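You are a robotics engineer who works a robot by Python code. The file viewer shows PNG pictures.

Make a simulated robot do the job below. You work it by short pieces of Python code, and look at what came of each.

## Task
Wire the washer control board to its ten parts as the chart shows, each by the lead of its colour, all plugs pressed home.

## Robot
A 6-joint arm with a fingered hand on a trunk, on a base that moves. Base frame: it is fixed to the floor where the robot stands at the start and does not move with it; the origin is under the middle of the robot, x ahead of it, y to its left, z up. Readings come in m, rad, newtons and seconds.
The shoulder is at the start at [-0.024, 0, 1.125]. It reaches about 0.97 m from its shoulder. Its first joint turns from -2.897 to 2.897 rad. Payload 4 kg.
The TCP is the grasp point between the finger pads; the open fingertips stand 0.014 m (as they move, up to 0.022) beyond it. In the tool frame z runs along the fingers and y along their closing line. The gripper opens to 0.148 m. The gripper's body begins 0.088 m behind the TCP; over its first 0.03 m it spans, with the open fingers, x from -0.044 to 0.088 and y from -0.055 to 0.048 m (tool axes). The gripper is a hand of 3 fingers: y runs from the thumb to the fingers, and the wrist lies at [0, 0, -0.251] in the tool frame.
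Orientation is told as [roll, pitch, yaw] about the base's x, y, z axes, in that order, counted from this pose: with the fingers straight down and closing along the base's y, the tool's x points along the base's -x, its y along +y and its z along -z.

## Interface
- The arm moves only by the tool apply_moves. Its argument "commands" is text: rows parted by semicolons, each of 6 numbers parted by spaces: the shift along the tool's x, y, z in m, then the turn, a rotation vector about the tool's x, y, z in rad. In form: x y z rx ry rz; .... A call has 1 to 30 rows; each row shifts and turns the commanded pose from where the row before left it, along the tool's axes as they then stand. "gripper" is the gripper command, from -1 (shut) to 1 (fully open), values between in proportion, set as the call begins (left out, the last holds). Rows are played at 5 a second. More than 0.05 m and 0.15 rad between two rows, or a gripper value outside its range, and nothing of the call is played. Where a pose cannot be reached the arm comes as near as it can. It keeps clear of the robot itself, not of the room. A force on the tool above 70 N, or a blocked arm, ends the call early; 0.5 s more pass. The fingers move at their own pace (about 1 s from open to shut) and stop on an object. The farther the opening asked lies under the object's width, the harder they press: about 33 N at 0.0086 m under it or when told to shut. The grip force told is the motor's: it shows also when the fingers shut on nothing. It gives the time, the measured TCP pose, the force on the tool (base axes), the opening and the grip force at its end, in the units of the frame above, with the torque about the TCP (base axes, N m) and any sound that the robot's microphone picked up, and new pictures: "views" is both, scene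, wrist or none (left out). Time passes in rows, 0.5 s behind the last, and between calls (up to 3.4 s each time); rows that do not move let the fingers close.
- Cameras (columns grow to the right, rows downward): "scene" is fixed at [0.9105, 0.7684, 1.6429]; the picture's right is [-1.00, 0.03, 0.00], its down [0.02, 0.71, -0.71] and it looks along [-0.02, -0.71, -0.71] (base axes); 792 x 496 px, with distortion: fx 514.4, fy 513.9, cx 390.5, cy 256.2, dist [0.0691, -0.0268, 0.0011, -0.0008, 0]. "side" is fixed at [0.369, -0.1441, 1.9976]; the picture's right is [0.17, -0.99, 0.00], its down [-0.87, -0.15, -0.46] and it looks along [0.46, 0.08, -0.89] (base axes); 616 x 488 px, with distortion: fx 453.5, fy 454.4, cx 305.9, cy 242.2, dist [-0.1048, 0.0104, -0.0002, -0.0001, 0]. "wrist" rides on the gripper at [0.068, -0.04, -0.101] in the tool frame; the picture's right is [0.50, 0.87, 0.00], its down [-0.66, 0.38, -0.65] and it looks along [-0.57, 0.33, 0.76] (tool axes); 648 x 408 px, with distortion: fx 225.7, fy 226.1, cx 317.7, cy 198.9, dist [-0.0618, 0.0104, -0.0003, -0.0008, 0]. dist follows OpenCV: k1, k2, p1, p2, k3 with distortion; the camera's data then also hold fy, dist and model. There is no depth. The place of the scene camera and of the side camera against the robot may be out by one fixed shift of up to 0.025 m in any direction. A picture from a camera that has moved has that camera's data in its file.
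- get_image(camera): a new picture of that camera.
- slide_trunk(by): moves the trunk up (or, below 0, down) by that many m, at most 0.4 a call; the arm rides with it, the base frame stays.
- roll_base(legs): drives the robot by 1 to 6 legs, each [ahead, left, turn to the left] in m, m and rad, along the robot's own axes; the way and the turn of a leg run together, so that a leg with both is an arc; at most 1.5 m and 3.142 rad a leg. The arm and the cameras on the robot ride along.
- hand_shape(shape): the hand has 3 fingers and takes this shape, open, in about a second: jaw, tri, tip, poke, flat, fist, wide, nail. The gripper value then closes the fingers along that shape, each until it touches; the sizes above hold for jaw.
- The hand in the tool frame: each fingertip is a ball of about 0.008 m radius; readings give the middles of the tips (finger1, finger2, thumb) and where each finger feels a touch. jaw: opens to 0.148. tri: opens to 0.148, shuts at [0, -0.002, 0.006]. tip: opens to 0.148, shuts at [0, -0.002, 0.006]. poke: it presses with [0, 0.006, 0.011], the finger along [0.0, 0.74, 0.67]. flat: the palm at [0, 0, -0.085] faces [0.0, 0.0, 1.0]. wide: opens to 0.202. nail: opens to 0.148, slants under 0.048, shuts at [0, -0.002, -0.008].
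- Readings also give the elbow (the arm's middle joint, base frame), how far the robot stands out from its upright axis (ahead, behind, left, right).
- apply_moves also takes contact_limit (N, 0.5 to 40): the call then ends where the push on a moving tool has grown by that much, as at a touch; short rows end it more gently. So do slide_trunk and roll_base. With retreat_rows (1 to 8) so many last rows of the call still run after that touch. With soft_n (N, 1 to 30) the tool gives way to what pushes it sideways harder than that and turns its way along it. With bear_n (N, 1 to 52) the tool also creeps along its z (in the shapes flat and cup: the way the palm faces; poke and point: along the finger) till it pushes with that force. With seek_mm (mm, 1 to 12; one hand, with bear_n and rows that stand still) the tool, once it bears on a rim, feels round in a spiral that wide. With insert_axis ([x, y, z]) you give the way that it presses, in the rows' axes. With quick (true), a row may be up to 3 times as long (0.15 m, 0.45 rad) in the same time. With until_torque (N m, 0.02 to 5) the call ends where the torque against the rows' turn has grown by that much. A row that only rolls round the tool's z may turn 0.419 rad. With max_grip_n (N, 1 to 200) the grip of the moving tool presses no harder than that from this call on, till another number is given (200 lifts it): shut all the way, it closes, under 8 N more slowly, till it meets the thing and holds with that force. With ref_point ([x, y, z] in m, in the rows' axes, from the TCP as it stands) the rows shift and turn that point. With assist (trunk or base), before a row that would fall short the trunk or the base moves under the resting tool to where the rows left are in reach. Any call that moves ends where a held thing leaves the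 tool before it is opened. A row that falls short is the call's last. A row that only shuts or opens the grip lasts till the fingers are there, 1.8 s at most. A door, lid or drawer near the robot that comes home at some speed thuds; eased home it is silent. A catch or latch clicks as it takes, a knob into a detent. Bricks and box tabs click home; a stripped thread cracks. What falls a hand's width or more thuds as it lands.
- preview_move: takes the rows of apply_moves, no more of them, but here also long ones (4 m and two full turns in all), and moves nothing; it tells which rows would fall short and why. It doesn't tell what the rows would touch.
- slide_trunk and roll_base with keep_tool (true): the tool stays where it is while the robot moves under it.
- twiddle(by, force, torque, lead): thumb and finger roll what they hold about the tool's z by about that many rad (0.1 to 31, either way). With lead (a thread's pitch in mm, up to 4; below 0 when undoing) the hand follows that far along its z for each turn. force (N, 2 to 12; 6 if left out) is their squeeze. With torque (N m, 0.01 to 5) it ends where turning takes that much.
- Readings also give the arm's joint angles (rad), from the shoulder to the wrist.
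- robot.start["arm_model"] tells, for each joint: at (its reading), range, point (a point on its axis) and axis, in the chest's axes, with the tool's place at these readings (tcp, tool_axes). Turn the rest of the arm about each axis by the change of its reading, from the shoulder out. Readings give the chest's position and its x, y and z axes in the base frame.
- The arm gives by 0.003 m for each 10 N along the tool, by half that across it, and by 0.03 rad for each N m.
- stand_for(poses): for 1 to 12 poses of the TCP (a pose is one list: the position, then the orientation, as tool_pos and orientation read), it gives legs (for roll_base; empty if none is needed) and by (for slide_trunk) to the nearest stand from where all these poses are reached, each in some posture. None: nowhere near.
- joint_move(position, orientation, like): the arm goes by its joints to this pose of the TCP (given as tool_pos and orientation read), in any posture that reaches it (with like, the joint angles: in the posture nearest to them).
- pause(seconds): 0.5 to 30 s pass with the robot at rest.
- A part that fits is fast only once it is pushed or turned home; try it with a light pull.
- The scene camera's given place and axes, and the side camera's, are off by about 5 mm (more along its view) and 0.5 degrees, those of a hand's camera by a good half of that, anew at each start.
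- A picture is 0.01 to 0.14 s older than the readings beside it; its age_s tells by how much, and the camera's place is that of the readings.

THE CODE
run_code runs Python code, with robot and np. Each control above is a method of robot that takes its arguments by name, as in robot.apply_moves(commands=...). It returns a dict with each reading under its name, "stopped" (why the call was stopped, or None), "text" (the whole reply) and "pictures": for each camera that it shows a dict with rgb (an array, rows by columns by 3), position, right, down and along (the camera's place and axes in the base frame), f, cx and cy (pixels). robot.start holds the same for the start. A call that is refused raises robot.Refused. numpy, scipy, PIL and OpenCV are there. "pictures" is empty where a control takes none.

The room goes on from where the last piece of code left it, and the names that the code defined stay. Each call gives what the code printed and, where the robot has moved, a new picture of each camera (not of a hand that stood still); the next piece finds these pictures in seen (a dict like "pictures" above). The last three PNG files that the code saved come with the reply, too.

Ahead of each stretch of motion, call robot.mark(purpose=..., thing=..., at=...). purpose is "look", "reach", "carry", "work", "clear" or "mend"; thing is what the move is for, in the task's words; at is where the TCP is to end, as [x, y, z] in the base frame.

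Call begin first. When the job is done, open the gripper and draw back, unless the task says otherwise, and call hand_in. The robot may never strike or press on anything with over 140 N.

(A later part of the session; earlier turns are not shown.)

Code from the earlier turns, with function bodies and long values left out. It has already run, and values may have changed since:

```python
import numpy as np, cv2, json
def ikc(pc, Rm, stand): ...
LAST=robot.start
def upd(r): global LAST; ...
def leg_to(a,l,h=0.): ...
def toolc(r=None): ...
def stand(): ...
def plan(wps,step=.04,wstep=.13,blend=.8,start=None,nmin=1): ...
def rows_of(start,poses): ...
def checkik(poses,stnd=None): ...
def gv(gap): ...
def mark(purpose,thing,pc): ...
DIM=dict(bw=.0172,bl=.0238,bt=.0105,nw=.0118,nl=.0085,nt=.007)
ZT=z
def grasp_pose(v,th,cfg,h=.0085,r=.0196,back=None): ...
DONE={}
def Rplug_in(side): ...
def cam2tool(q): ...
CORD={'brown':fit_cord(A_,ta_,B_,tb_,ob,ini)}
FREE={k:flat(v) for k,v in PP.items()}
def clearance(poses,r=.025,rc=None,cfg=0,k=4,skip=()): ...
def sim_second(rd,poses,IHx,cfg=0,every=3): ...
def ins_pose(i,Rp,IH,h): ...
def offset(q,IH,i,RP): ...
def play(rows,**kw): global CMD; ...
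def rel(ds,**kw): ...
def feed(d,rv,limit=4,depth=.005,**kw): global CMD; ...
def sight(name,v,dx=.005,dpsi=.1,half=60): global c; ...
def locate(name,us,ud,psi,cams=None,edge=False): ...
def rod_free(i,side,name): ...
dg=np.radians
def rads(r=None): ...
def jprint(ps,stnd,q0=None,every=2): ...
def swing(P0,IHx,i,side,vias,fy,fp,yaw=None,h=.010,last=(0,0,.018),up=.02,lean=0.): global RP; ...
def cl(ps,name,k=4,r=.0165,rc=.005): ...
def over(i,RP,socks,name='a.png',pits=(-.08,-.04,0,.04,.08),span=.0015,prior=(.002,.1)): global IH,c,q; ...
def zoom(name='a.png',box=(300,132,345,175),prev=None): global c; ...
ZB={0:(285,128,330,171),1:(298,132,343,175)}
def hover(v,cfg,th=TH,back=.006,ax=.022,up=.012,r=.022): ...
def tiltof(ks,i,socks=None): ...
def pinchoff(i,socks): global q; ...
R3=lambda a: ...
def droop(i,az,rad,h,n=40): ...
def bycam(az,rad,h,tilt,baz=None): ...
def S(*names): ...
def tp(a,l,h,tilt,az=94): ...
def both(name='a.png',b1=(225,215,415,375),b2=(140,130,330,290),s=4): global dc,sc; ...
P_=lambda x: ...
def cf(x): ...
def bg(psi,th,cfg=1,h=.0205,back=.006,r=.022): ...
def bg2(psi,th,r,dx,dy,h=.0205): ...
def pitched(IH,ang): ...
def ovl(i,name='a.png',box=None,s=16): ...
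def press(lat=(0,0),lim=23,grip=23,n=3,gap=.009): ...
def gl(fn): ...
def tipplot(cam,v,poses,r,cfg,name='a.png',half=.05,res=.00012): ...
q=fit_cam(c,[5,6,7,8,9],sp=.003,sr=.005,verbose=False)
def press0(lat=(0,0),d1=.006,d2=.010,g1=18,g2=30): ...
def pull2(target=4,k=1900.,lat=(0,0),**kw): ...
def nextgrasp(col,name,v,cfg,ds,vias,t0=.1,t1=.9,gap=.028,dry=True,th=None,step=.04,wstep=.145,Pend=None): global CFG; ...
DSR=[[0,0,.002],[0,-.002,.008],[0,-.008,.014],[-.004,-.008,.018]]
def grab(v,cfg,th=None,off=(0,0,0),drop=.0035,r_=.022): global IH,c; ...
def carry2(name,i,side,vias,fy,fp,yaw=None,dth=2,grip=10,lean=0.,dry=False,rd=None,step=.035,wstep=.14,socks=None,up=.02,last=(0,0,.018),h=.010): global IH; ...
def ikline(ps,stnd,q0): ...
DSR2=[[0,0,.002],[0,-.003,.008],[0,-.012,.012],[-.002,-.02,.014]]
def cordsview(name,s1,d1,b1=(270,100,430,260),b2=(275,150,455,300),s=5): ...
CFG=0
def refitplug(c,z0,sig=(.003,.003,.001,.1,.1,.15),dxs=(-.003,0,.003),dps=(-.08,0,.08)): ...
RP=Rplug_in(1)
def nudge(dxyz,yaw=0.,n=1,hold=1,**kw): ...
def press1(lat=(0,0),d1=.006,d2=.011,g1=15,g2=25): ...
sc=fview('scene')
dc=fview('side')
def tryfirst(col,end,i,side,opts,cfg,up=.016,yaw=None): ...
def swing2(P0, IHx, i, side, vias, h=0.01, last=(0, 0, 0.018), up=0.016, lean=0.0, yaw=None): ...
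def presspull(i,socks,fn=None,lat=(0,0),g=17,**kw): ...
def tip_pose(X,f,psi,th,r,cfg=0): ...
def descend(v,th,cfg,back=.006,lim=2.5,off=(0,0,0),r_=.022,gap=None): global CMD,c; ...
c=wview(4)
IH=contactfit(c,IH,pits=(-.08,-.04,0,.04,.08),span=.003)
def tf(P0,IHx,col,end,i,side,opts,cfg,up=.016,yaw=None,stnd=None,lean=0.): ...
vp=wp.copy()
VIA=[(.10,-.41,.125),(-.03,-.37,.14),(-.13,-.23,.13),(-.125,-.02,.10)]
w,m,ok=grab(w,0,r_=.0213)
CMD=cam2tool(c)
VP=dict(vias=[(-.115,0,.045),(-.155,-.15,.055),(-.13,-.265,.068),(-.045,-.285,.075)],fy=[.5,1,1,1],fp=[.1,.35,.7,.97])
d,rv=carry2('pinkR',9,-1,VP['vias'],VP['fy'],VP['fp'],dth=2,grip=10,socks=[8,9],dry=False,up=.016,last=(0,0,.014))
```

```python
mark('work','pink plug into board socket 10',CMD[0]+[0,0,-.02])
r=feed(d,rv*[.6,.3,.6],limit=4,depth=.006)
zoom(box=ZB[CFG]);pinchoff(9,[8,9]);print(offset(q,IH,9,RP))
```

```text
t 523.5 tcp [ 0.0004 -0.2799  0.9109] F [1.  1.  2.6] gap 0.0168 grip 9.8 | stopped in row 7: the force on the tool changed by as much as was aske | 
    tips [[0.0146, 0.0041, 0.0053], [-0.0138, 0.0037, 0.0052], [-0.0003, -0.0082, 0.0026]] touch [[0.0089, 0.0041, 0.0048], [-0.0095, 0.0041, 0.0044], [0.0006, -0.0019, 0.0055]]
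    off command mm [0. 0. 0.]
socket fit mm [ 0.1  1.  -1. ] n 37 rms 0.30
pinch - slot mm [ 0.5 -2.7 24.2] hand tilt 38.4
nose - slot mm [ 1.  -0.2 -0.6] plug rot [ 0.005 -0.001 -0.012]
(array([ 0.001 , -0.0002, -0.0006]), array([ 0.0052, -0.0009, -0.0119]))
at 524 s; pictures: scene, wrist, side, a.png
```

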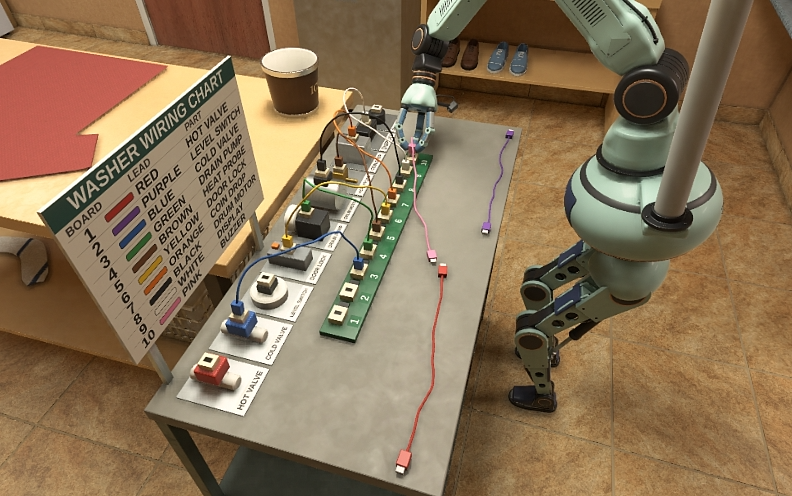

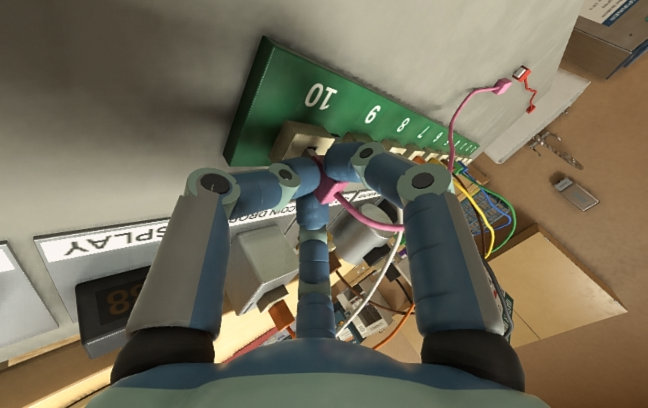

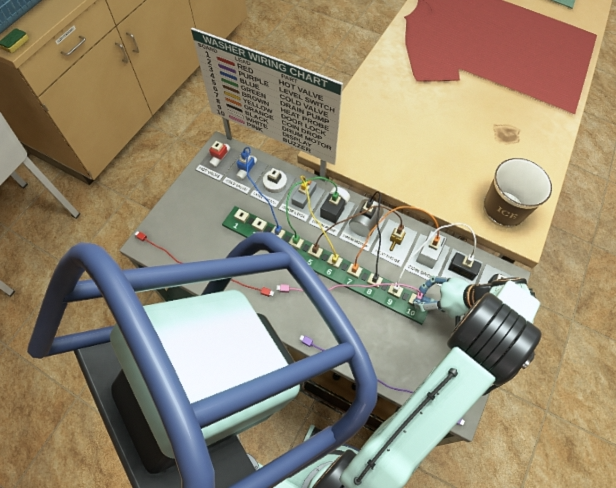

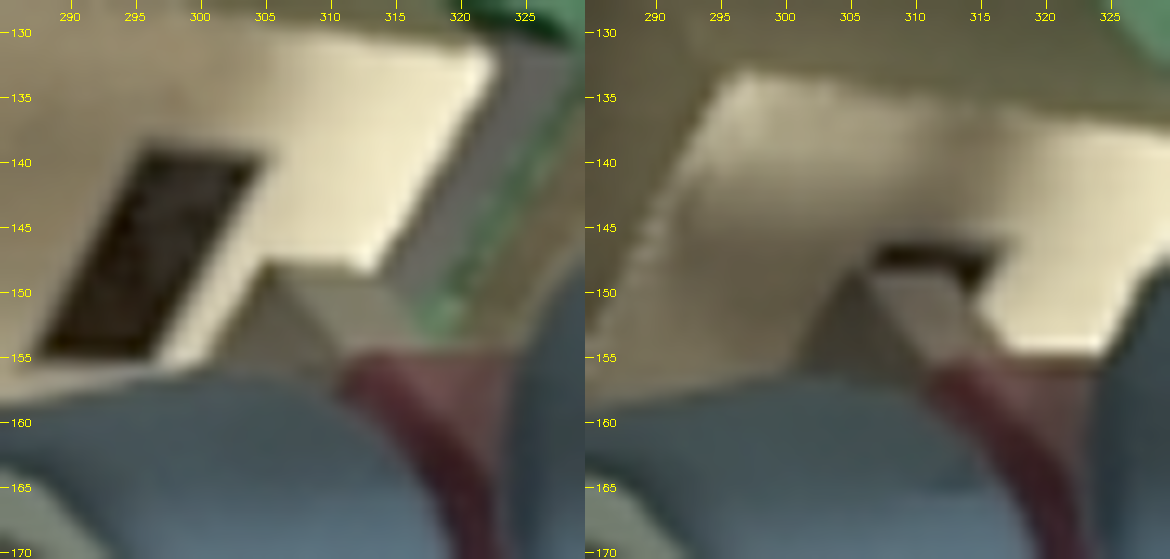

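```python
r=rel([[-.0011,.0011,.0012]]+[[0,0,-.0015]]*5,contact_limit=4.5)
zoom(box=ZB[CFG]);pinchoff(9,[8,9]);print(offset(q,IH,9,RP))
```

```text
t 525.1 tcp [ 0.0003 -0.2778  0.9089] F [ 0.8 -0.1 -0.3] gap 0.0167 grip 10.1 | stopped in row 5: the force on the tool changed by as much as was aske | 
    tips [[0.0146, 0.0041, 0.0053], [-0.0138, 0.0037, 0.0052], [0.0004, -0.0073, 0.0012]] touch [[0.0091, 0.0034, 0.0052], [-0.0089, 0.0039, 0.0049], [-0.0003, -0.0022, 0.0057]]
    off command mm [0. 0. 0.]
socket fit mm [-0.4 -0.2 -0.5] n 32 rms 0.39
pinch - slot mm [-0.6 -1.7 22.7] hand tilt 38.1
nose - slot mm [-0.1  0.6 -2.2] plug rot [ 0.    -0.    -0.006]
(array([-0.0001,  0.0006, -0.0022]), array([ 0.0003, -0.0001, -0.0056]))
at 525 s; pictures: scene, wrist, side, a.png
```

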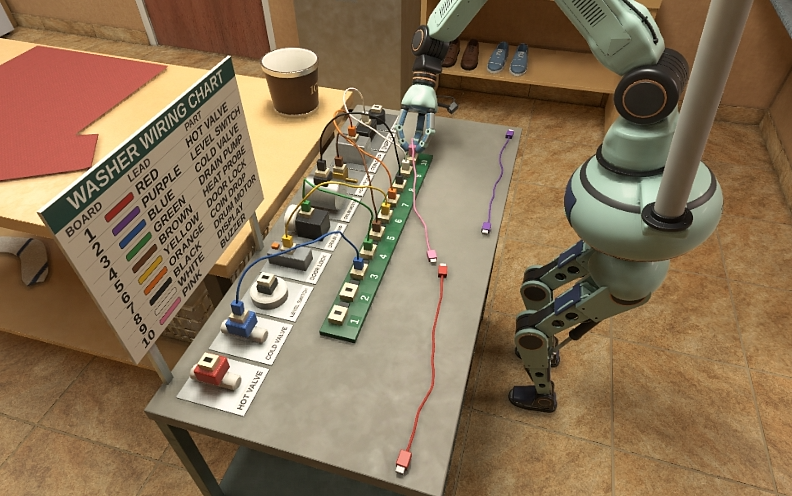

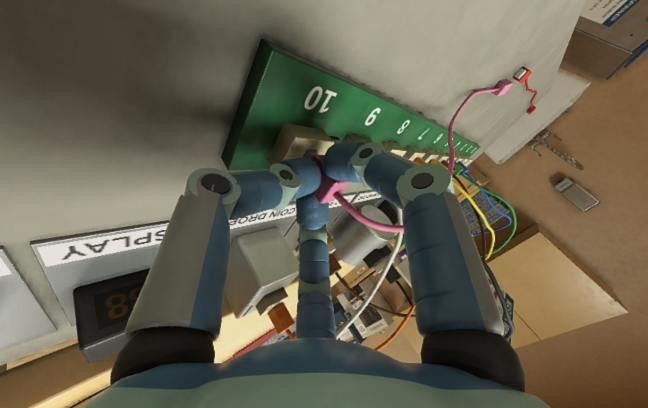

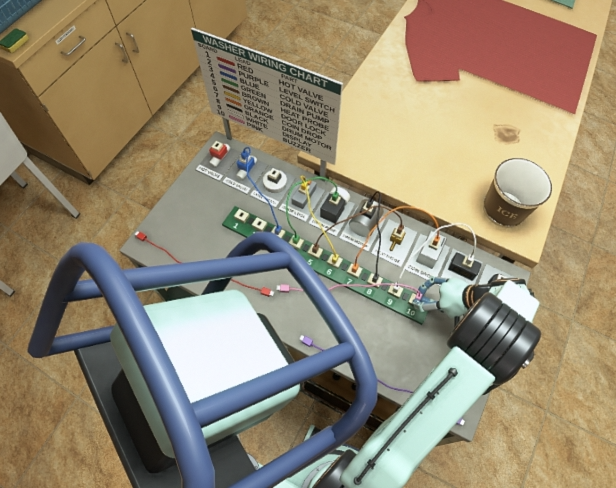

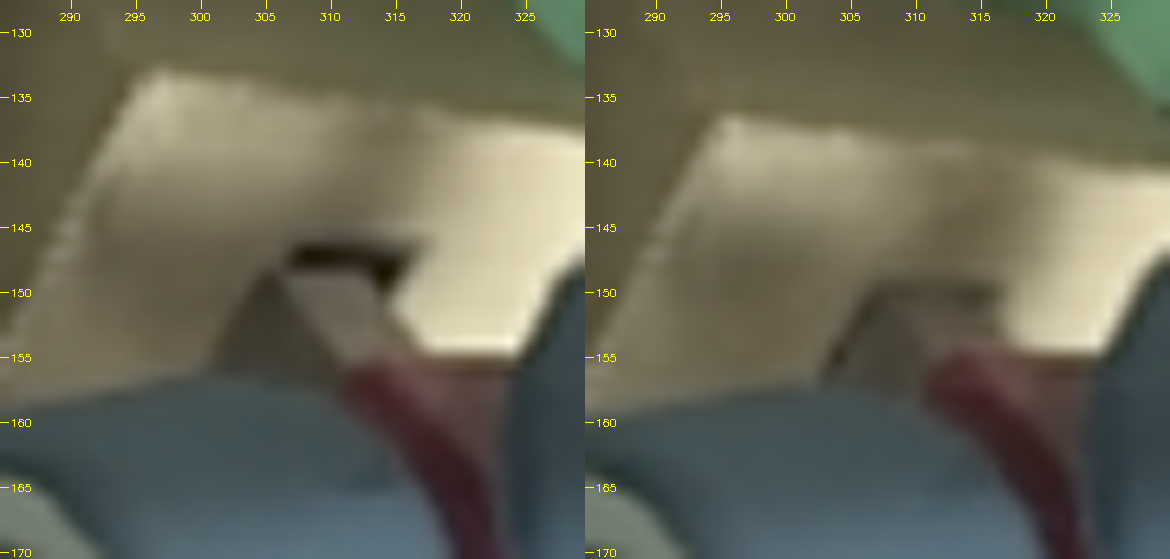

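```python
ok=presspull(9,[8,9],fn=press0,lat=(0,0));print(ok)
```

```text
t 526.0 tcp [-0.0001 -0.2785  0.9064] F [-0.1 -1.1  8.8] gap 0.0164 grip 17.8 |  | 
    tips [[0.0143, 0.0042, 0.0038], [-0.0134, 0.0036, 0.0035], [0.0, -0.0051, -0.0006]] touch [[0.0093, 0.0033, 0.0035], [-0.009, 0.0037, 0.0035], [-0.0005, -0.0009, 0.005]]
    off command mm [-0.4 -0.7  3.5]
snap False r [14.9 13.9  5.1] touch [1, 1, 1]
t 527.1 tcp [ 0.0008 -0.2806  0.8995] F [-1.2 -2.4 16.4] gap 0.0164 grip 30.5 |  | snap
    tips [[0.0143, 0.0042, 0.0038], [-0.0133, 0.0056, 0.0041], [0.0002, -0.0021, -0.0013]] touch [[0.0093, 0.0034, 0.0042], [-0.0088, 0.0051, 0.0035], [0.0013, 0.0002, 0.0064]]
    heard: snap
    off command mm [ 0.5 -2.8  6.6]
snap True r [14.9 14.4  2.1] touch [1, 1, 1]
t 528.6 tcp [ 0.0012 -0.2777  0.9014] F [-2.4 -0.7 -6. ] gap 0.0157 grip 17.1 |  | 
    tips [[0.0139, 0.0029, 0.0036], [-0.0133, 0.0036, 0.0038], [-0.0002, -0.0056, 0.0008]] touch [[0.0093, 0.0033, 0.0042], [-0.0096, 0.0044, 0.0037], [0.0001, -0.0016, 0.0051]]
    off command mm [ 0.9  0.1 -2.2]
r [14.2 13.8  5.6] touch [1, 1, 1]
socket fit mm [-0.2 -0.8 -0.1] n 11 rms 0.31
pinch - slot mm [ 0.4 -3.8 16.1] hand tilt 38.0
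True
at 529 s; pictures: scene, wrist, side, a.png
```

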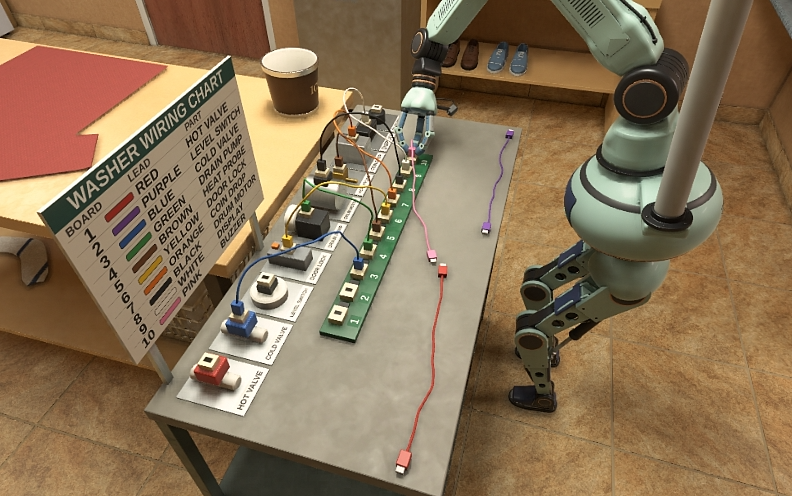

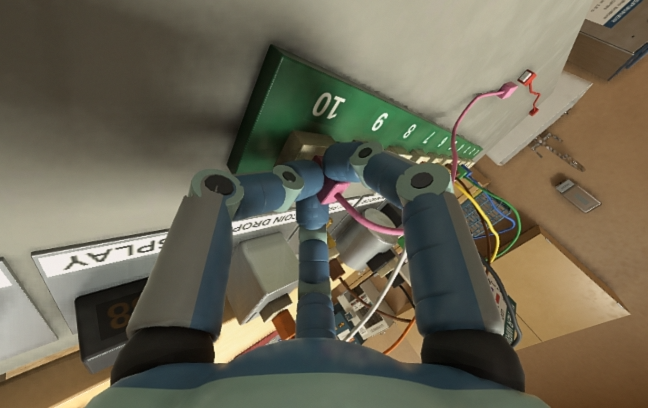

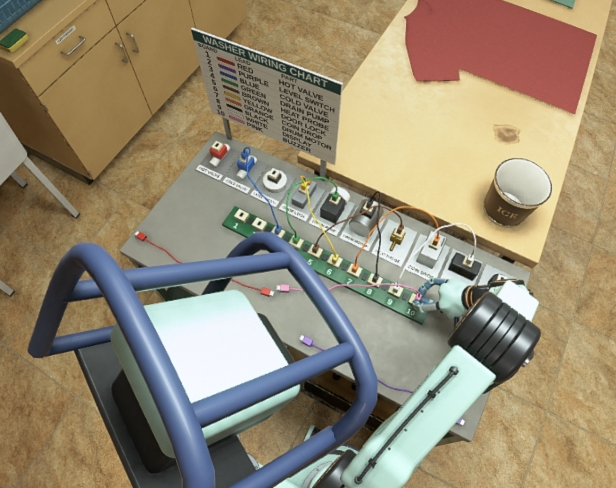

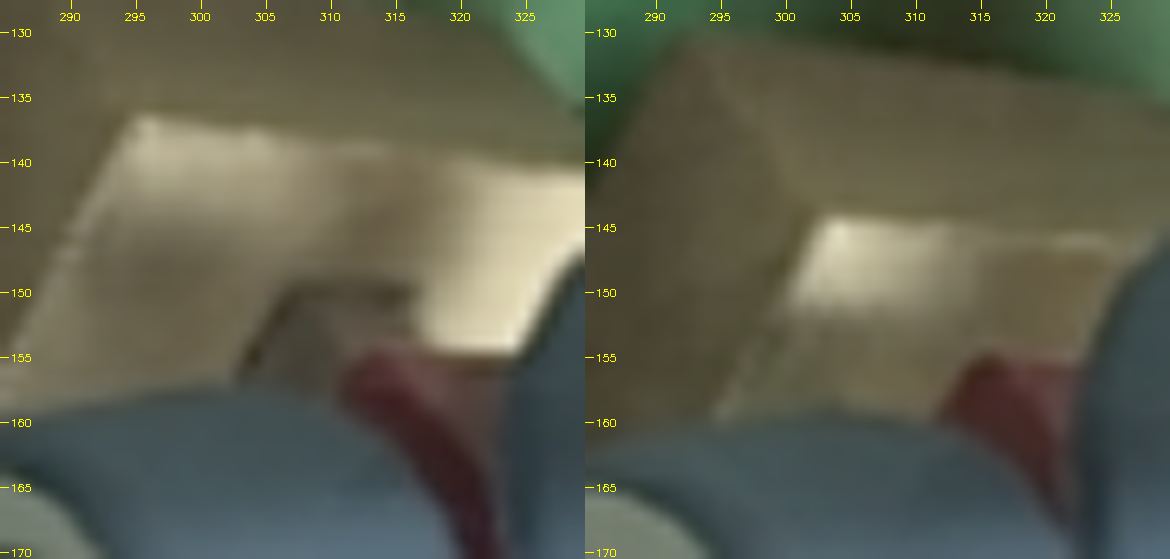

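```python
DONE[9]='pink'
both('b.png',b1=(400,225,470,295),b2=(250,255,320,325),s=9)
v=locate('pinkL',(432.3,254.5),(284.5,287.3),dg(118));print(v,np.degrees(v[2]))
rd=rod_free(9,-1,'pinkL')
for st in (-.36,-.38):
  stn=np.array([stand()[0],st,0])
  for ps_ in (np.degrees(v[2]),np.degrees(v[2])-7):
    for th in (42,46,50):
        P=grasp_pose([v[0],v[1],dg(ps_)],dg(th),0,h=.0088,r=.022,back=.006)
        print(st,round(ps_),th,checkik([P],stn)[:24],clearance([P],r=.0215,cfg=0,k=4,skip=('pinkL','table')))
```

```text
top at [-0.1307  0.0532  0.0098]
pose [-0.1298  0.0537  0.0063] nose dir [-0.4177  0.9086 -0.0048] psi 2.002 width dir [-0.9064 -0.4171 -0.0675] rms 0.59
[-0.1298  0.0537  2.0018] 114.69277528524873
tw0 0.26
-0.36 115 42 margin 0.80 reach 0.515  [((9.5, 0, 0), 'cord pink'), ((18.7, 0, 24), 'redR'), ((20.9, 0, 8), 'board'), ((21.3, 0, 47), 'cord black')]
-0.36 115 46 margin 0.80 reach 0.516  [((9.4, 0, 47), 'cord black'), ((9.5, 0, 0), 'cord pink'), ((18.3, 0, 8), 'board'), ((20.6, 0, 24), 'redR')]
-0.36 115 50 margin 0.80 reach 0.517  [((-0.7, 0, 47), 'cord black'), ((9.5, 0, 0), 'cord pink'), ((15.9, 0, 8), 'board'), ((22.5, 0, 24), 'redR')]
-0.36 108 42 margin 0.72 reach 0.495  [((8.2, 0, 0), 'cord pink'), ((19.5, 0, 24), 'redR'), ((23.5, 0, 8), 'board'), ((37.1, 0, 47), 'cord black')]
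-0.36 108 46 margin 0.71 reach 0.494  [((8.2, 0, 0), 'cord pink'), ((21.2, 0, 8), 'board'), ((21.6, 0, 24), 'redR'), ((27.8, 0, 47), 'cord black')]
-0.36 108 50 margin 0.71 reach 0.493  [((8.2, 0, 0), 'cord pink'), ((19.1, 0, 8), 'board'), ((20.3, 0, 47), 'cord black'), ((23.4, 0, 24), 'redR')]
-0.38 115 42 margin 0.84 reach 0.526  [((9.5, 0, 0), 'cord pink'), ((18.7, 0, 24), 'redR'), ((20.9, 0, 8), 'board'), ((21.3, 0, 47), 'cord black')]
-0.38 115 46 margin 0.84 reach 0.526  [((9.4, 0, 47), 'cord black'), ((9.5, 0, 0), 'cord pink'), ((18.3, 0, 8), 'board'), ((20.6, 0, 24), 'redR')]
-0.38 115 50 margin 0.84 reach 0.526  [((-0.7, 0, 47), 'cord black'), ((9.5, 0, 0), 'cord pink'), ((15.9, 0, 8), 'board'), ((22.5, 0, 24), 'redR')]
-0.38 108 42 margin 0.76 reach 0.506  [((8.2, 0, 0), 'cord pink'), ((19.5, 0, 24), 'redR'), ((23.5, 0, 8), 'board'), ((37.1, 0, 47), 'cord black')]
-0.38 108 46 margin 0.75 reach 0.504  [((8.2, 0, 0), 'cord pink'), ((21.2, 0, 8), 'board'), ((21.6, 0, 24), 'redR'), ((27.8, 0, 47), 'cord black')]
-0.38 108 50 margin 0.75 reach 0.503  [((8.2, 0, 0), 'cord pink'), ((19.1, 0, 8), 'board'), ((20.3, 0, 47), 'cord black'), ((23.4, 0, 24), 'redR')]
at 529 s; pictures: b.png, a.png
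```

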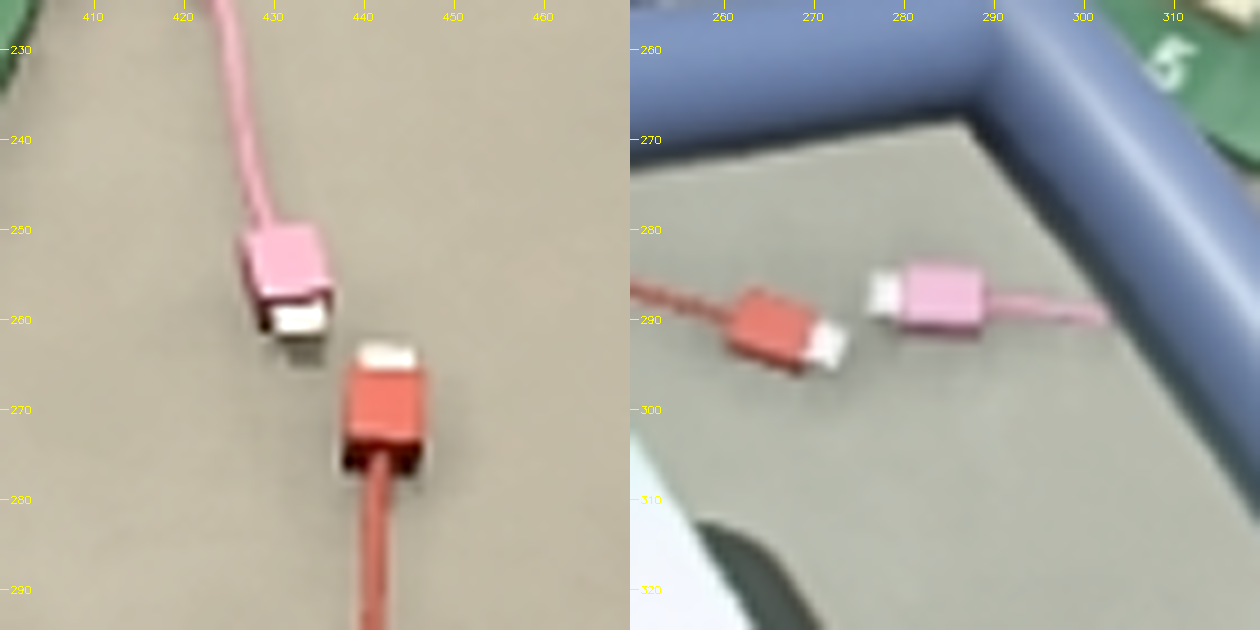

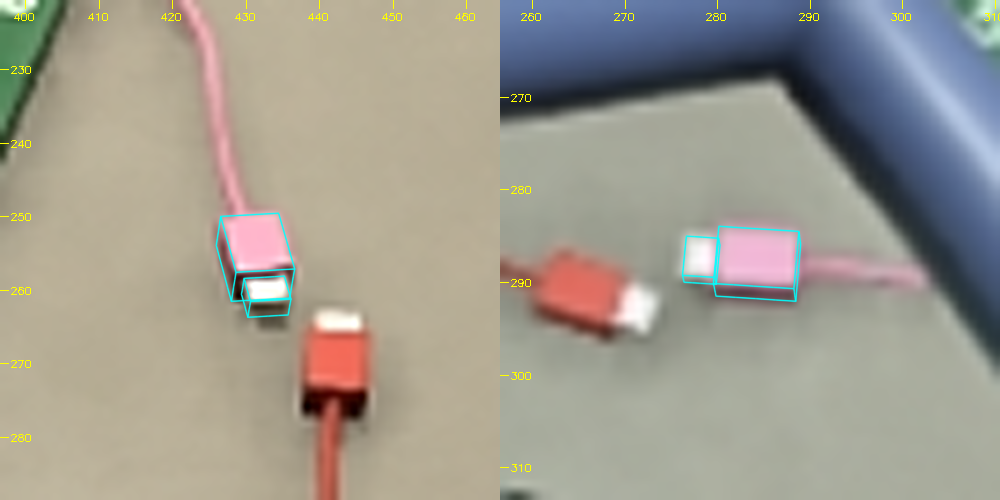

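```python
THW=dg(47);vh=np.array([v[0],v[1],dg(111)]);hv=hover(vh,0,th=THW,ax=.02,up=.012)
VIA=[(-.06,-.315,.10),(-.14,-.22,.11),(-.16,-.05,.09)]
ps=nextgrasp('pink','pinkL',vh,0,DSR,VIA,t0=.05,t1=.9,gap=.027,Pend=hv,dry=True)
print(np.round(CORD['pink'][::3]-[0,0,ZT],3).tolist())
```

```text
27 rows margin 0.35 reach 0.523 jump 0.18 [((17.2, 22, 0), 'pinkL'), ((19.8, 22, 47), 'cord black'), ((22.4, 0, 12), 'cord pink'), ((25.9, 22, 0), 'table'), ((32.1, 22, 42), 'cord yellow')]
[[0.0, -0.27, 0.048], [-0.007, -0.248, 0.088], [-0.021, -0.204, 0.097], [-0.036, -0.161, 0.083], [-0.051, -0.122, 0.06], [-0.067, -0.083, 0.036], [-0.085, -0.043, 0.019], [-0.105, -0.0, 0.009], [-0.125, 0.043, 0.006]]
at 529 s; pictures: none, as the robot has not moved
```

```python
r=nextgrasp('pink','pinkL',vh,0,DSR,VIA,t0=.05,t1=.9,gap=.027,Pend=hv,dry=False)
w=sight('pinkL',v);print(rads())
both('b.png',b1=(380,130,450,200),b2=(380,260,450,330),s=9);_=tiltof([sc,dc],9)
```

```text
27 rows margin 0.35 reach 0.523 jump 0.18 [((17.2, 22, 0), 'pinkL'), ((19.8, 22, 47), 'cord black'), ((22.4, 0, 12), 'cord pink'), ((25.9, 22, 0), 'table'), ((32.1, 22, 42), 'cord yellow')]
t 534.5 tcp [-0.1251  0.0348  0.9072] F [ 0.1  0.5 -0.3] gap 0.0258 grip 0.1 |  | 
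    off command mm [-1.6 -2.5  0.9]
flat [-0.1311  0.0536  2.0149] moved [-0.0013 -0.0001  0.0131]
r [20.6 21.  21. ] touch []
pose [ 0.0016 -0.2691  0.0351] nose dir [ 0.0024 -0.1692 -0.9856] psi -1.557 width dir [-0.9998  0.019  -0.0057] rms 0.88
   -> board socket 10 tilt a,l deg [-0.1  9.7] nose short mm -1.3
at 535 s; pictures: scene, wrist, side, a.png, b.png
```

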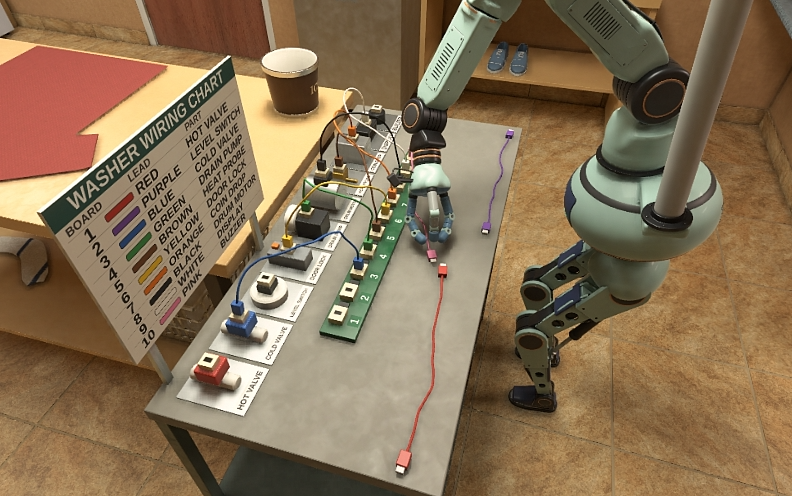

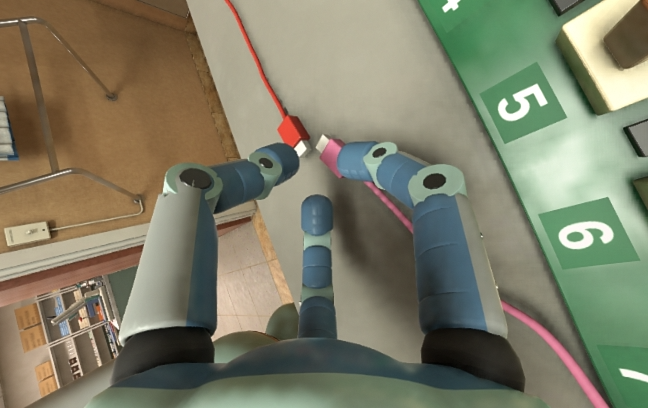

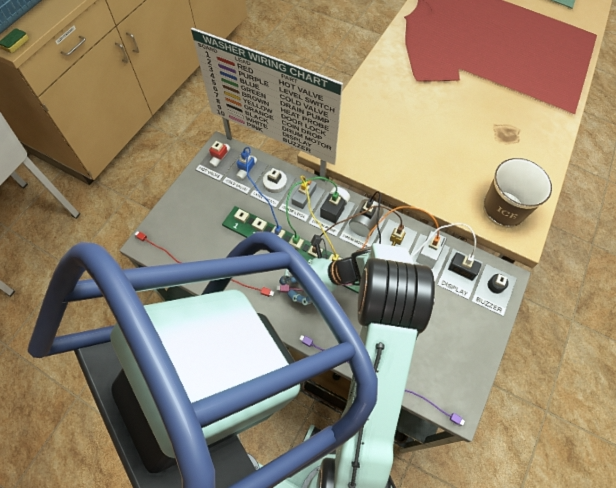

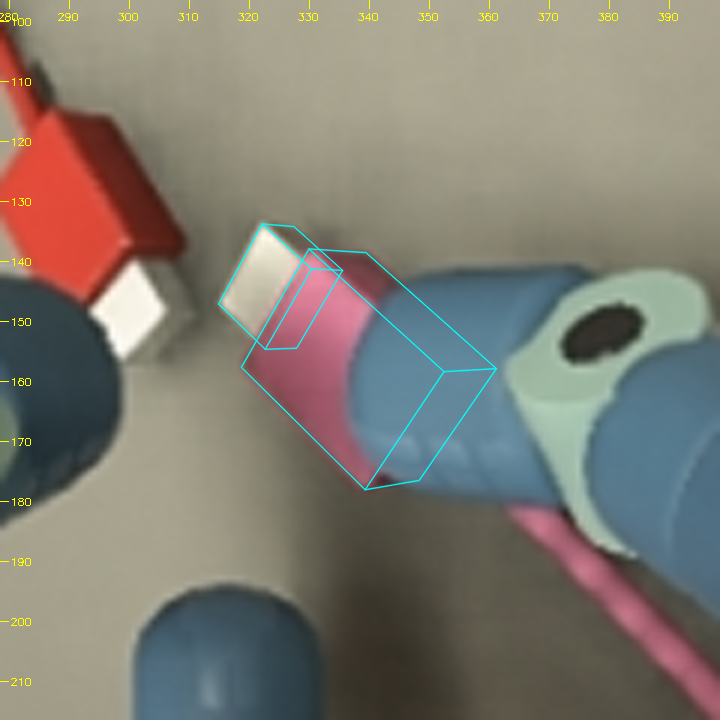

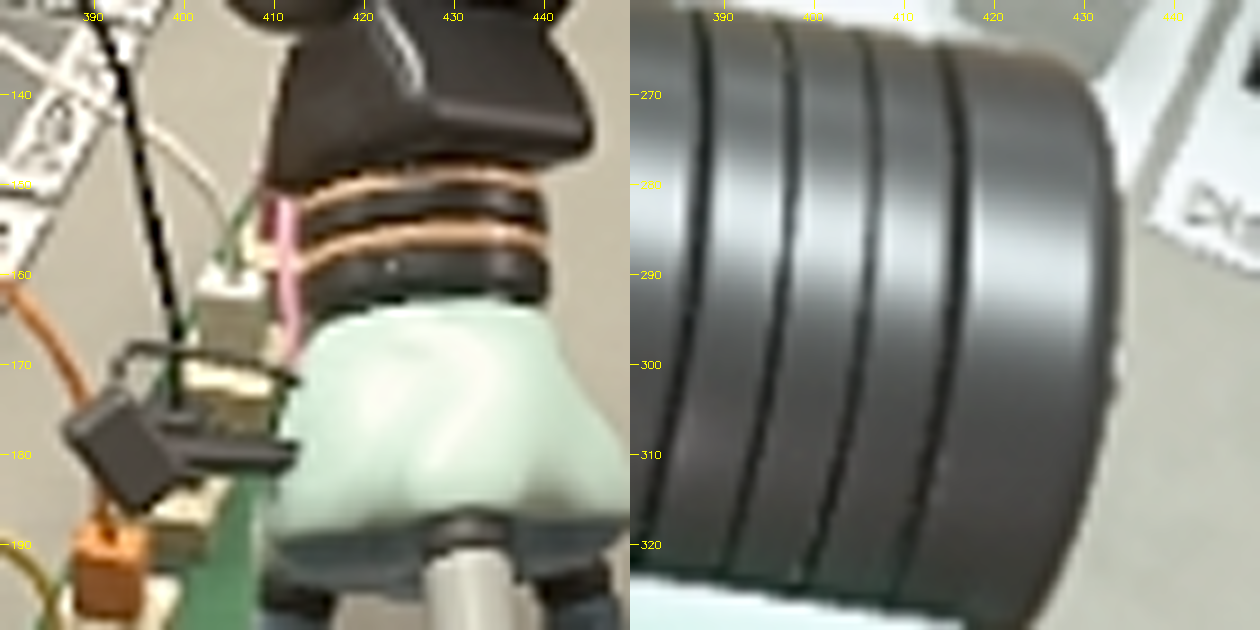

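```python
w,m,ok=grab(w,0,th=THW,off=(0,0,dg(112)-w[2]),r_=.0213);print(ok)
```

```text
t 537.5 tcp [-0.1287  0.0516  0.8801] F [-0.9 -0.6  1.2] gap 0.0263 grip 0.1 | stopped in row 10: the force on the tool changed by as much as was ask | 
    tips [[0.0181, 0.0098, 0.0049], [-0.0182, 0.0104, 0.0063], [-0.0001, -0.021, 0.0062]] touch [[0.0194, 0.016, 0.0123], [-0.0154, 0.0147, 0.0156], None]
    off command mm [0. 0. 0.]
flat [-0.1313  0.0535  2.008 ] moved [-0.0002 -0.0002 -0.0069]
pair in the plug frame mm [[-7.0, -19.8, 4.0], [-4.3, 16.4, 2.7]] r [20.6 21.  21. ] touch [1, 1, 0]
t 538.7 tcp [-0.1277  0.05    0.8761] F [-0.  -0.4  1.8] gap 0.0164 grip 5.1 |  | 
    tips [[0.0161, 0.005, 0.005], [-0.0143, 0.0047, 0.0046], [0.0004, -0.0114, 0.0038]] touch [[0.0086, 0.0056, 0.0052], [-0.0097, 0.0052, 0.0059], None]
    off command mm [ 1.2 -0.  -0.5]
r [16.9 15.1 11.4] touch [1, 1, 0]
coarse [-1.5  0.   1.5] 0 in hand: theta 45.0 tips [[-5.6, -16.0, 2.4], [-3.6, 14.3, 2.6], [6.2, -1.0, 14.7]] n 82 rms 0.38 moved [-0.9 -0.4  1.1] [ 0.01 -0.03  0.07]
True
at 539 s; pictures: scene, wrist, side, a.png
```

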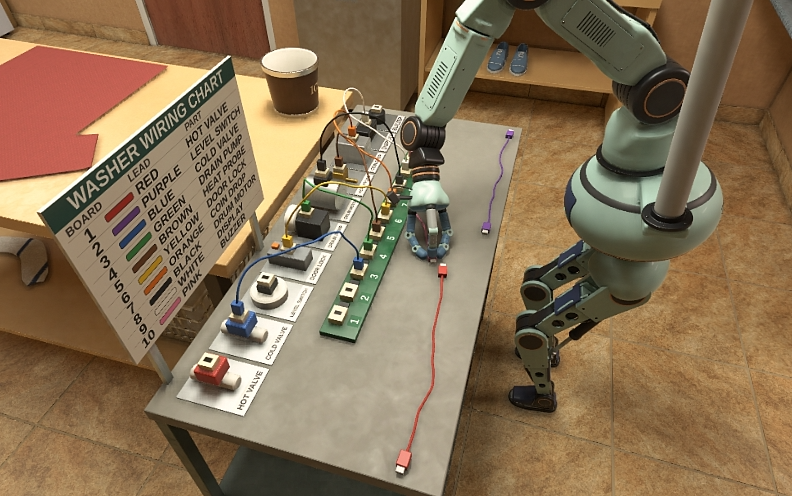

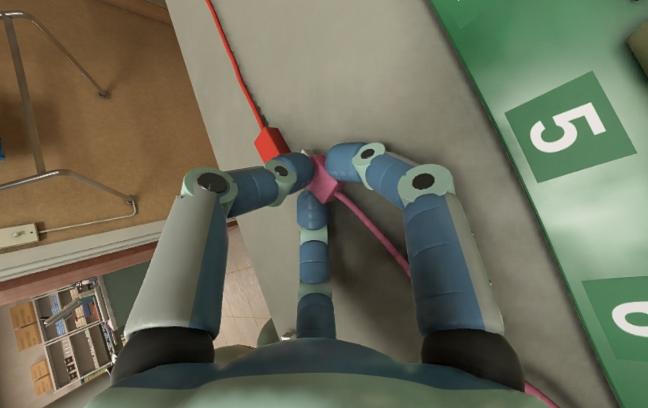

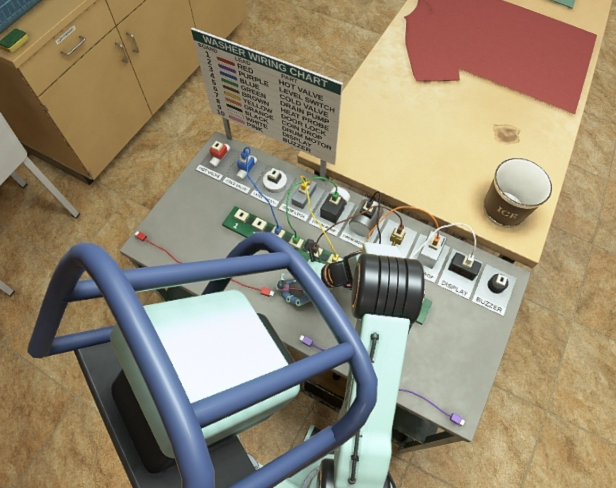

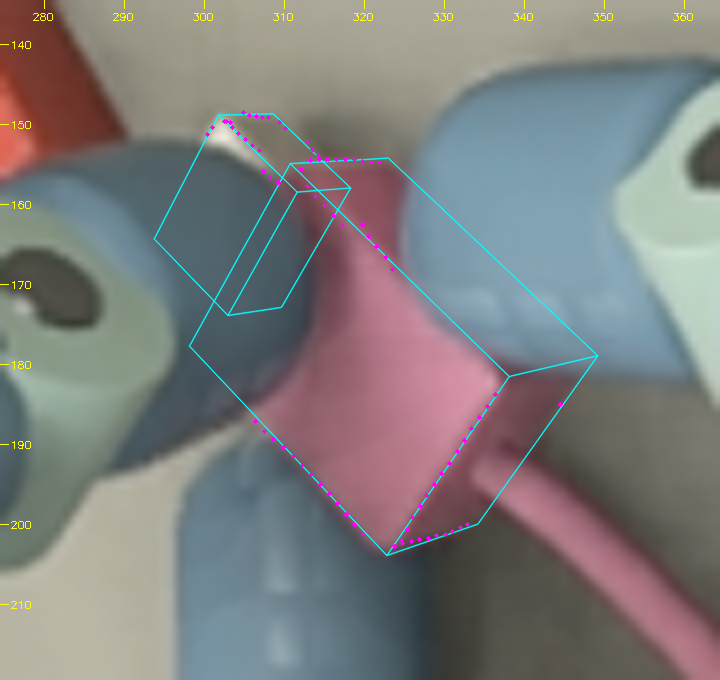

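```python
CMD=cam2tool(c);IHx=pitched(IH,dg(2));DL=-.385-stand()[1];print(DL)
vias=[(-.175,.005,.075),(-.175,.005+DL,.075),(-.195,-.19,.115),(-.16,-.345,.13),(-.05,-.455,.135),(.09,-.468,.133)];fy=[.16,.16,.38,.64,.86,.97];fp=[.3,.3,.5,.55,.7,.92]
wps=swing(CMD,IHx,19,-1,vias,fy,fp,yaw=np.pi,up=.014)
wA=wps[:3];wB=wps[5:]
s0,psA=plan(wA,.035,.14,.8,start=CMD);Pm=(psA[-1][0]+[0,DL,0],psA[-1][1]);s0,psB=plan(wB,.035,.14,.8,start=Pm)
stn=stand()+[0,DL,0]
print(len(psA),checkik(psA),cl(psA[1:],'pinkL',k=4));print(len(psB),checkik(psB,stn),cl([Pm]+psB,'pinkL',k=5))
_=jprint([Pm]+psB,stn,q0=ikc(*psA[-1],stand())[0][0])
r2=sim_second(rd,[CMD]+psA+[((psA[-1][0]+Pm[0])/2,Pm[1]),Pm]+psB+[psB[-1]]*4,IHx,0);print(np.round(r2.curve()[2::3]-[0,0,ZT],3).tolist())
print(clearance([ins_pose(19,Rplug_in(-1),IHx,-DIM['nl'])],r=.0165,rc=.008,cfg=0,skip=('pinkL',),k=4))
```

```text
-0.08501629690654405
6 margin 0.57 reach 0.480 jump 0.17 [((22.5, 0, 12), 'table'), ((33.1, 0, 47), 'cord black'), ((34.2, 0, 24), 'redR'), ((45.4, 0, 8), 'board')]
22 margin 0.24 reach 0.710 jump 0.82 [((18.6, 22, 25), 'sock19'), ((26.6, 22, 28), 'part19'), ((57.5, 0, 12), 'table'), ((58.8, 0, 12), 'purpleL'), ((63.4, 22, 12), 'part18')]
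[-0.175 -0.08   0.075] [-0.57  0.42  0.    1.99  0.43  0.72  0.98] 0.57
[-0.181 -0.114  0.088] [-0.57  0.34  0.    2.06  0.27  0.72  0.92] 0.51
[-0.19  -0.16   0.104] [-0.56  0.22  0.    2.18  0.09  0.68  0.8 ] 0.39
[-0.19  -0.212  0.117] [-0.49  0.1   0.    2.29 -0.01  0.63  0.54] 0.28
[-0.176 -0.273  0.123] [-0.31  0.05  0.    2.32  0.02  0.63  0.06] 0.24
[-0.161 -0.334  0.129] [-0.11  0.03  0.    2.32  0.08  0.65 -0.47] 0.25
[-0.12  -0.385  0.132] [ 0.1   0.09  0.    2.23  0.24  0.67 -1.06] 0.34
[-0.071 -0.434  0.134] [ 0.26  0.22  0.    2.04  0.39  0.79 -1.58] 0.52
[-0.011 -0.459  0.134] [ 0.35  0.4   0.    1.78  0.51  0.98 -1.9 ] 0.79
[ 0.059 -0.465  0.133] [ 0.38  0.64  0.    1.41  0.6   1.24 -2.05] 0.77
[ 0.123 -0.463  0.115] [ 0.37  0.93  0.    0.95  0.67  1.49 -2.06] 0.51
[ 0.153 -0.459  0.08 ] [ 0.36  1.16  0.    0.6   0.71  1.63 -2.01] 0.38
hand-cord mm [25 31 31 32 30 25 25 25 27 27 27 27 27 29 30 32 34 36 37 35 33 33 33] twist 4.40
[[0.004, -0.272, 0.08], [0.025, -0.281, 0.122], [0.055, -0.297, 0.155], [0.088, -0.322, 0.178], [0.118, -0.358, 0.188], [0.14, -0.399, 0.178], [0.151, -0.433, 0.148], [0.153, -0.449, 0.103]]
[((-2.4, 0, 24), 'sock19'), ((5.7, 0, 26), 'part19'), ((40.0, 0, 28), 'table'), ((56.8, 0, 12), 'part18')]
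at 539 s; pictures: none, as the robot has not moved
```

```python
mark('carry','pink lead, plug to the buzzer',psB[-1][0])
r=play(rows_of(CMD,psA),gripper=gv(.009),max_grip_n=10)
print(rads())
r=robot.roll_base(legs=[leg_to(-.474,-.385)]);upd(r);CMD=toolc();print(r['stopped'],stand(),CMD[0]-Pm[0],rads())
if LAST.get('touch') and sum(t is not None for t in LAST['touch'])>=2:
    s0,psB=plan(wB,.035,.14,.8,start=CMD);print(checkik(psB))
    r=play(rows_of(CMD,psB)+[np.zeros(6)]);FREE.pop('pinkL',None);IH=IHx
    d,rv=over(19,RP,[18,19]);print(d,rv,rads())
```

```text
t 540.6 tcp [-0.1767  0.0055  0.9332] F [0.2 0.5 0.1] gap 0.0162 grip 10.7 |  | 
    tips [[0.014, 0.0038, 0.0055], [-0.0154, 0.0048, 0.0047], [0.0003, -0.0079, 0.0025]] touch [[0.0082, 0.0048, 0.0051], [-0.009, 0.0035, 0.0045], [0.0002, -0.0024, 0.0075]]
    off command mm [-1.7  0.5 -1.6]
r [14.5 16.1  7.9] touch [1, 1, 1]
stopped in leg 1: the robot was blocked (the scanner: something stands in the base's way); the commanded pose is now the measured one [-0.4699 -0.3538  0.0023] [0.     0.0267 0.0003] r [14.5 14.3  9.2] touch [1, 1, 1]
margin 0.21 reach 0.718 jump 0.34
t 549.6 tcp [ 0.1551 -0.4603  0.9379] F [-0.5 -0.1 -0.6] gap 0.0156 grip 10.0 |  | 
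    tips [[0.0123, 0.0037, 0.0043], [-0.0132, 0.003, 0.0043], [0.0, -0.0082, 0.0022]] touch [[0.0075, 0.003, 0.0053], [-0.0101, 0.0035, 0.0046], [0.0016, -0.0031, 0.0058]]
    stops so far: 1
    off command mm [ 1.6 -1.  -2.3]
coarse [0.  0.  1.5] 0 in hand: theta 49.2 tips [[-5.2, -13.3, 2.3], [-3.4, 12.2, 2.8], [1.6, -1.3, 12.7]] n 71 rms 0.33 moved [-1.  -0.2  0.4] [-0.    0.04 -0.02]
socket fit mm [ 0.  -0.4 -1.2] n 54 rms 0.46
nose - slot mm [ 2.2 -1.4  7.2] plug rot [0.039 0.017 0.006]
[ 0.0022 -0.0014  0.0072] [0.0389 0.0168 0.0056] r [12.8 13.5  8.2] touch [1, 1, 1]
at 550 s; pictures: scene, wrist, side, a.png
```

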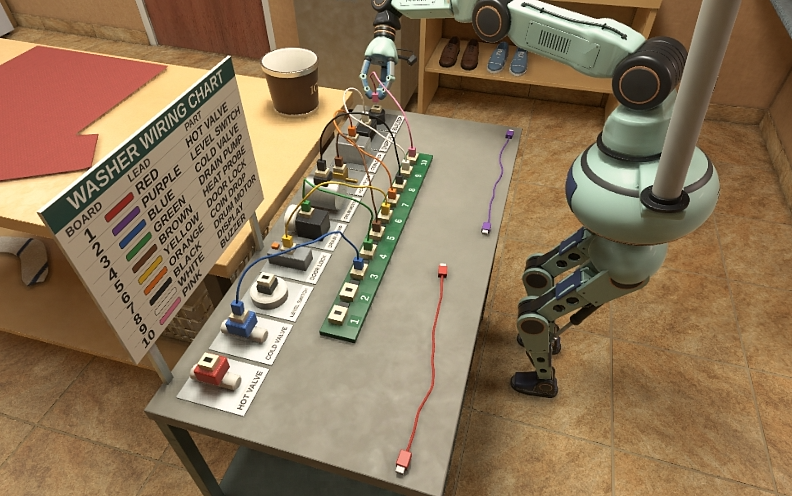

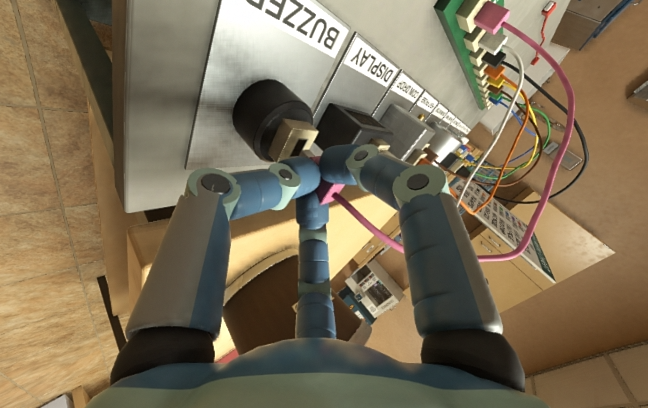

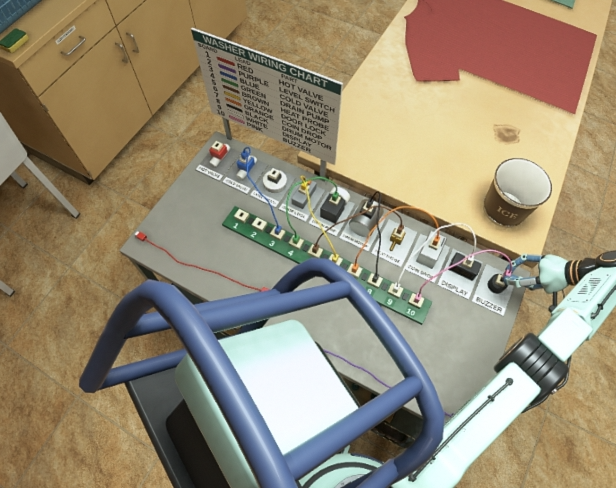

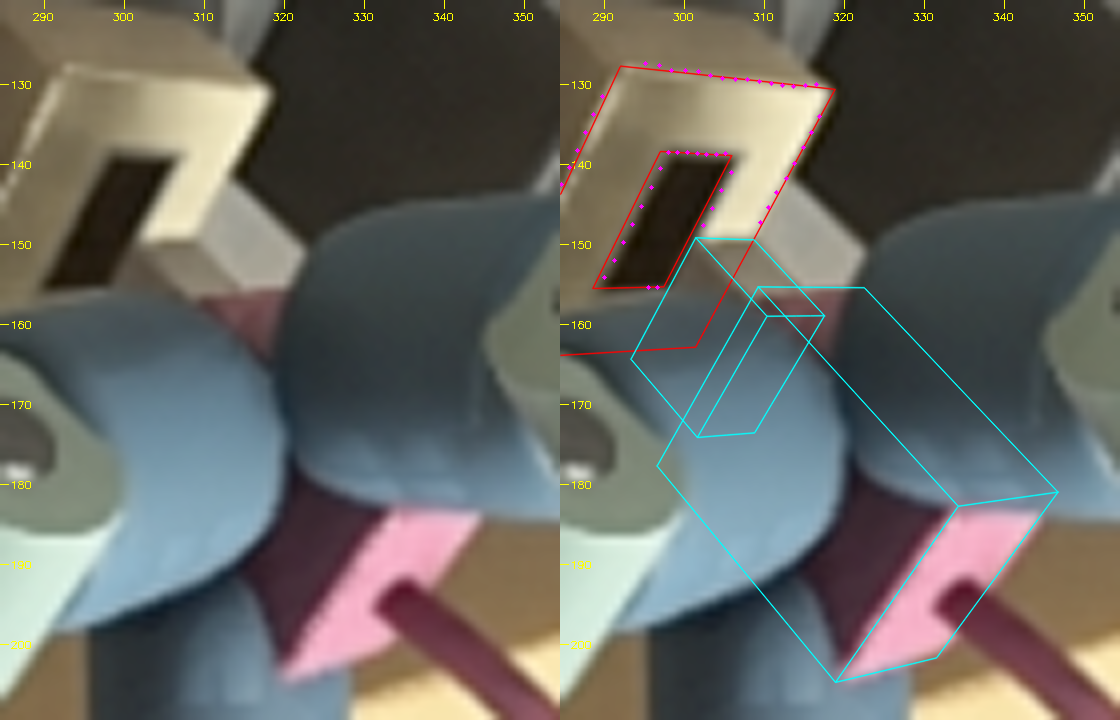

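```python
mark('work','pink plug into the buzzer socket',CMD[0]+[0,0,-.017])
r=feed(d,rv*[.6,.3,.6],limit=4,depth=.006)
zoom(box=ZB[CFG]);pinchoff(19,[18,19]);print(offset(q,IH,19,RP),rads(),np.round(LAST['joint angles'],2))
```

```text
t 551.6 tcp [ 0.1511 -0.4573  0.9319] F [-0.3 -1.2  0.8] gap 0.0156 grip 10.1 | stopped in row 7: the force on the tool changed by as much as was aske | 
    tips [[0.0123, 0.0037, 0.0043], [-0.0141, 0.0036, 0.005], [-0.0005, -0.0075, 0.0008]] touch [[0.0065, 0.0037, 0.0053], [-0.0103, 0.0047, 0.0077], [-0.0002, -0.0021, 0.0061]]
    stops so far: 1
    off command mm [0. 0. 0.]
socket fit mm [-0.9  0.5 -0.9] n 27 rms 0.45
pinch - slot mm [-2.5 -1.4 24.9] hand tilt 41.8
nose - slot mm [-2.7  1.1 -0.2] plug rot [ 0.016  0.009 -0.   ]
(array([-0.0027,  0.0011, -0.0002]), array([ 0.0164,  0.0093, -0.0003])) r [12.8 14.6  7.5] touch [1, 1, 1] [ 0.39  1.17  0.    0.61  0.69  1.62 -2.04]
at 552 s; pictures: scene, wrist, side, a.png
```

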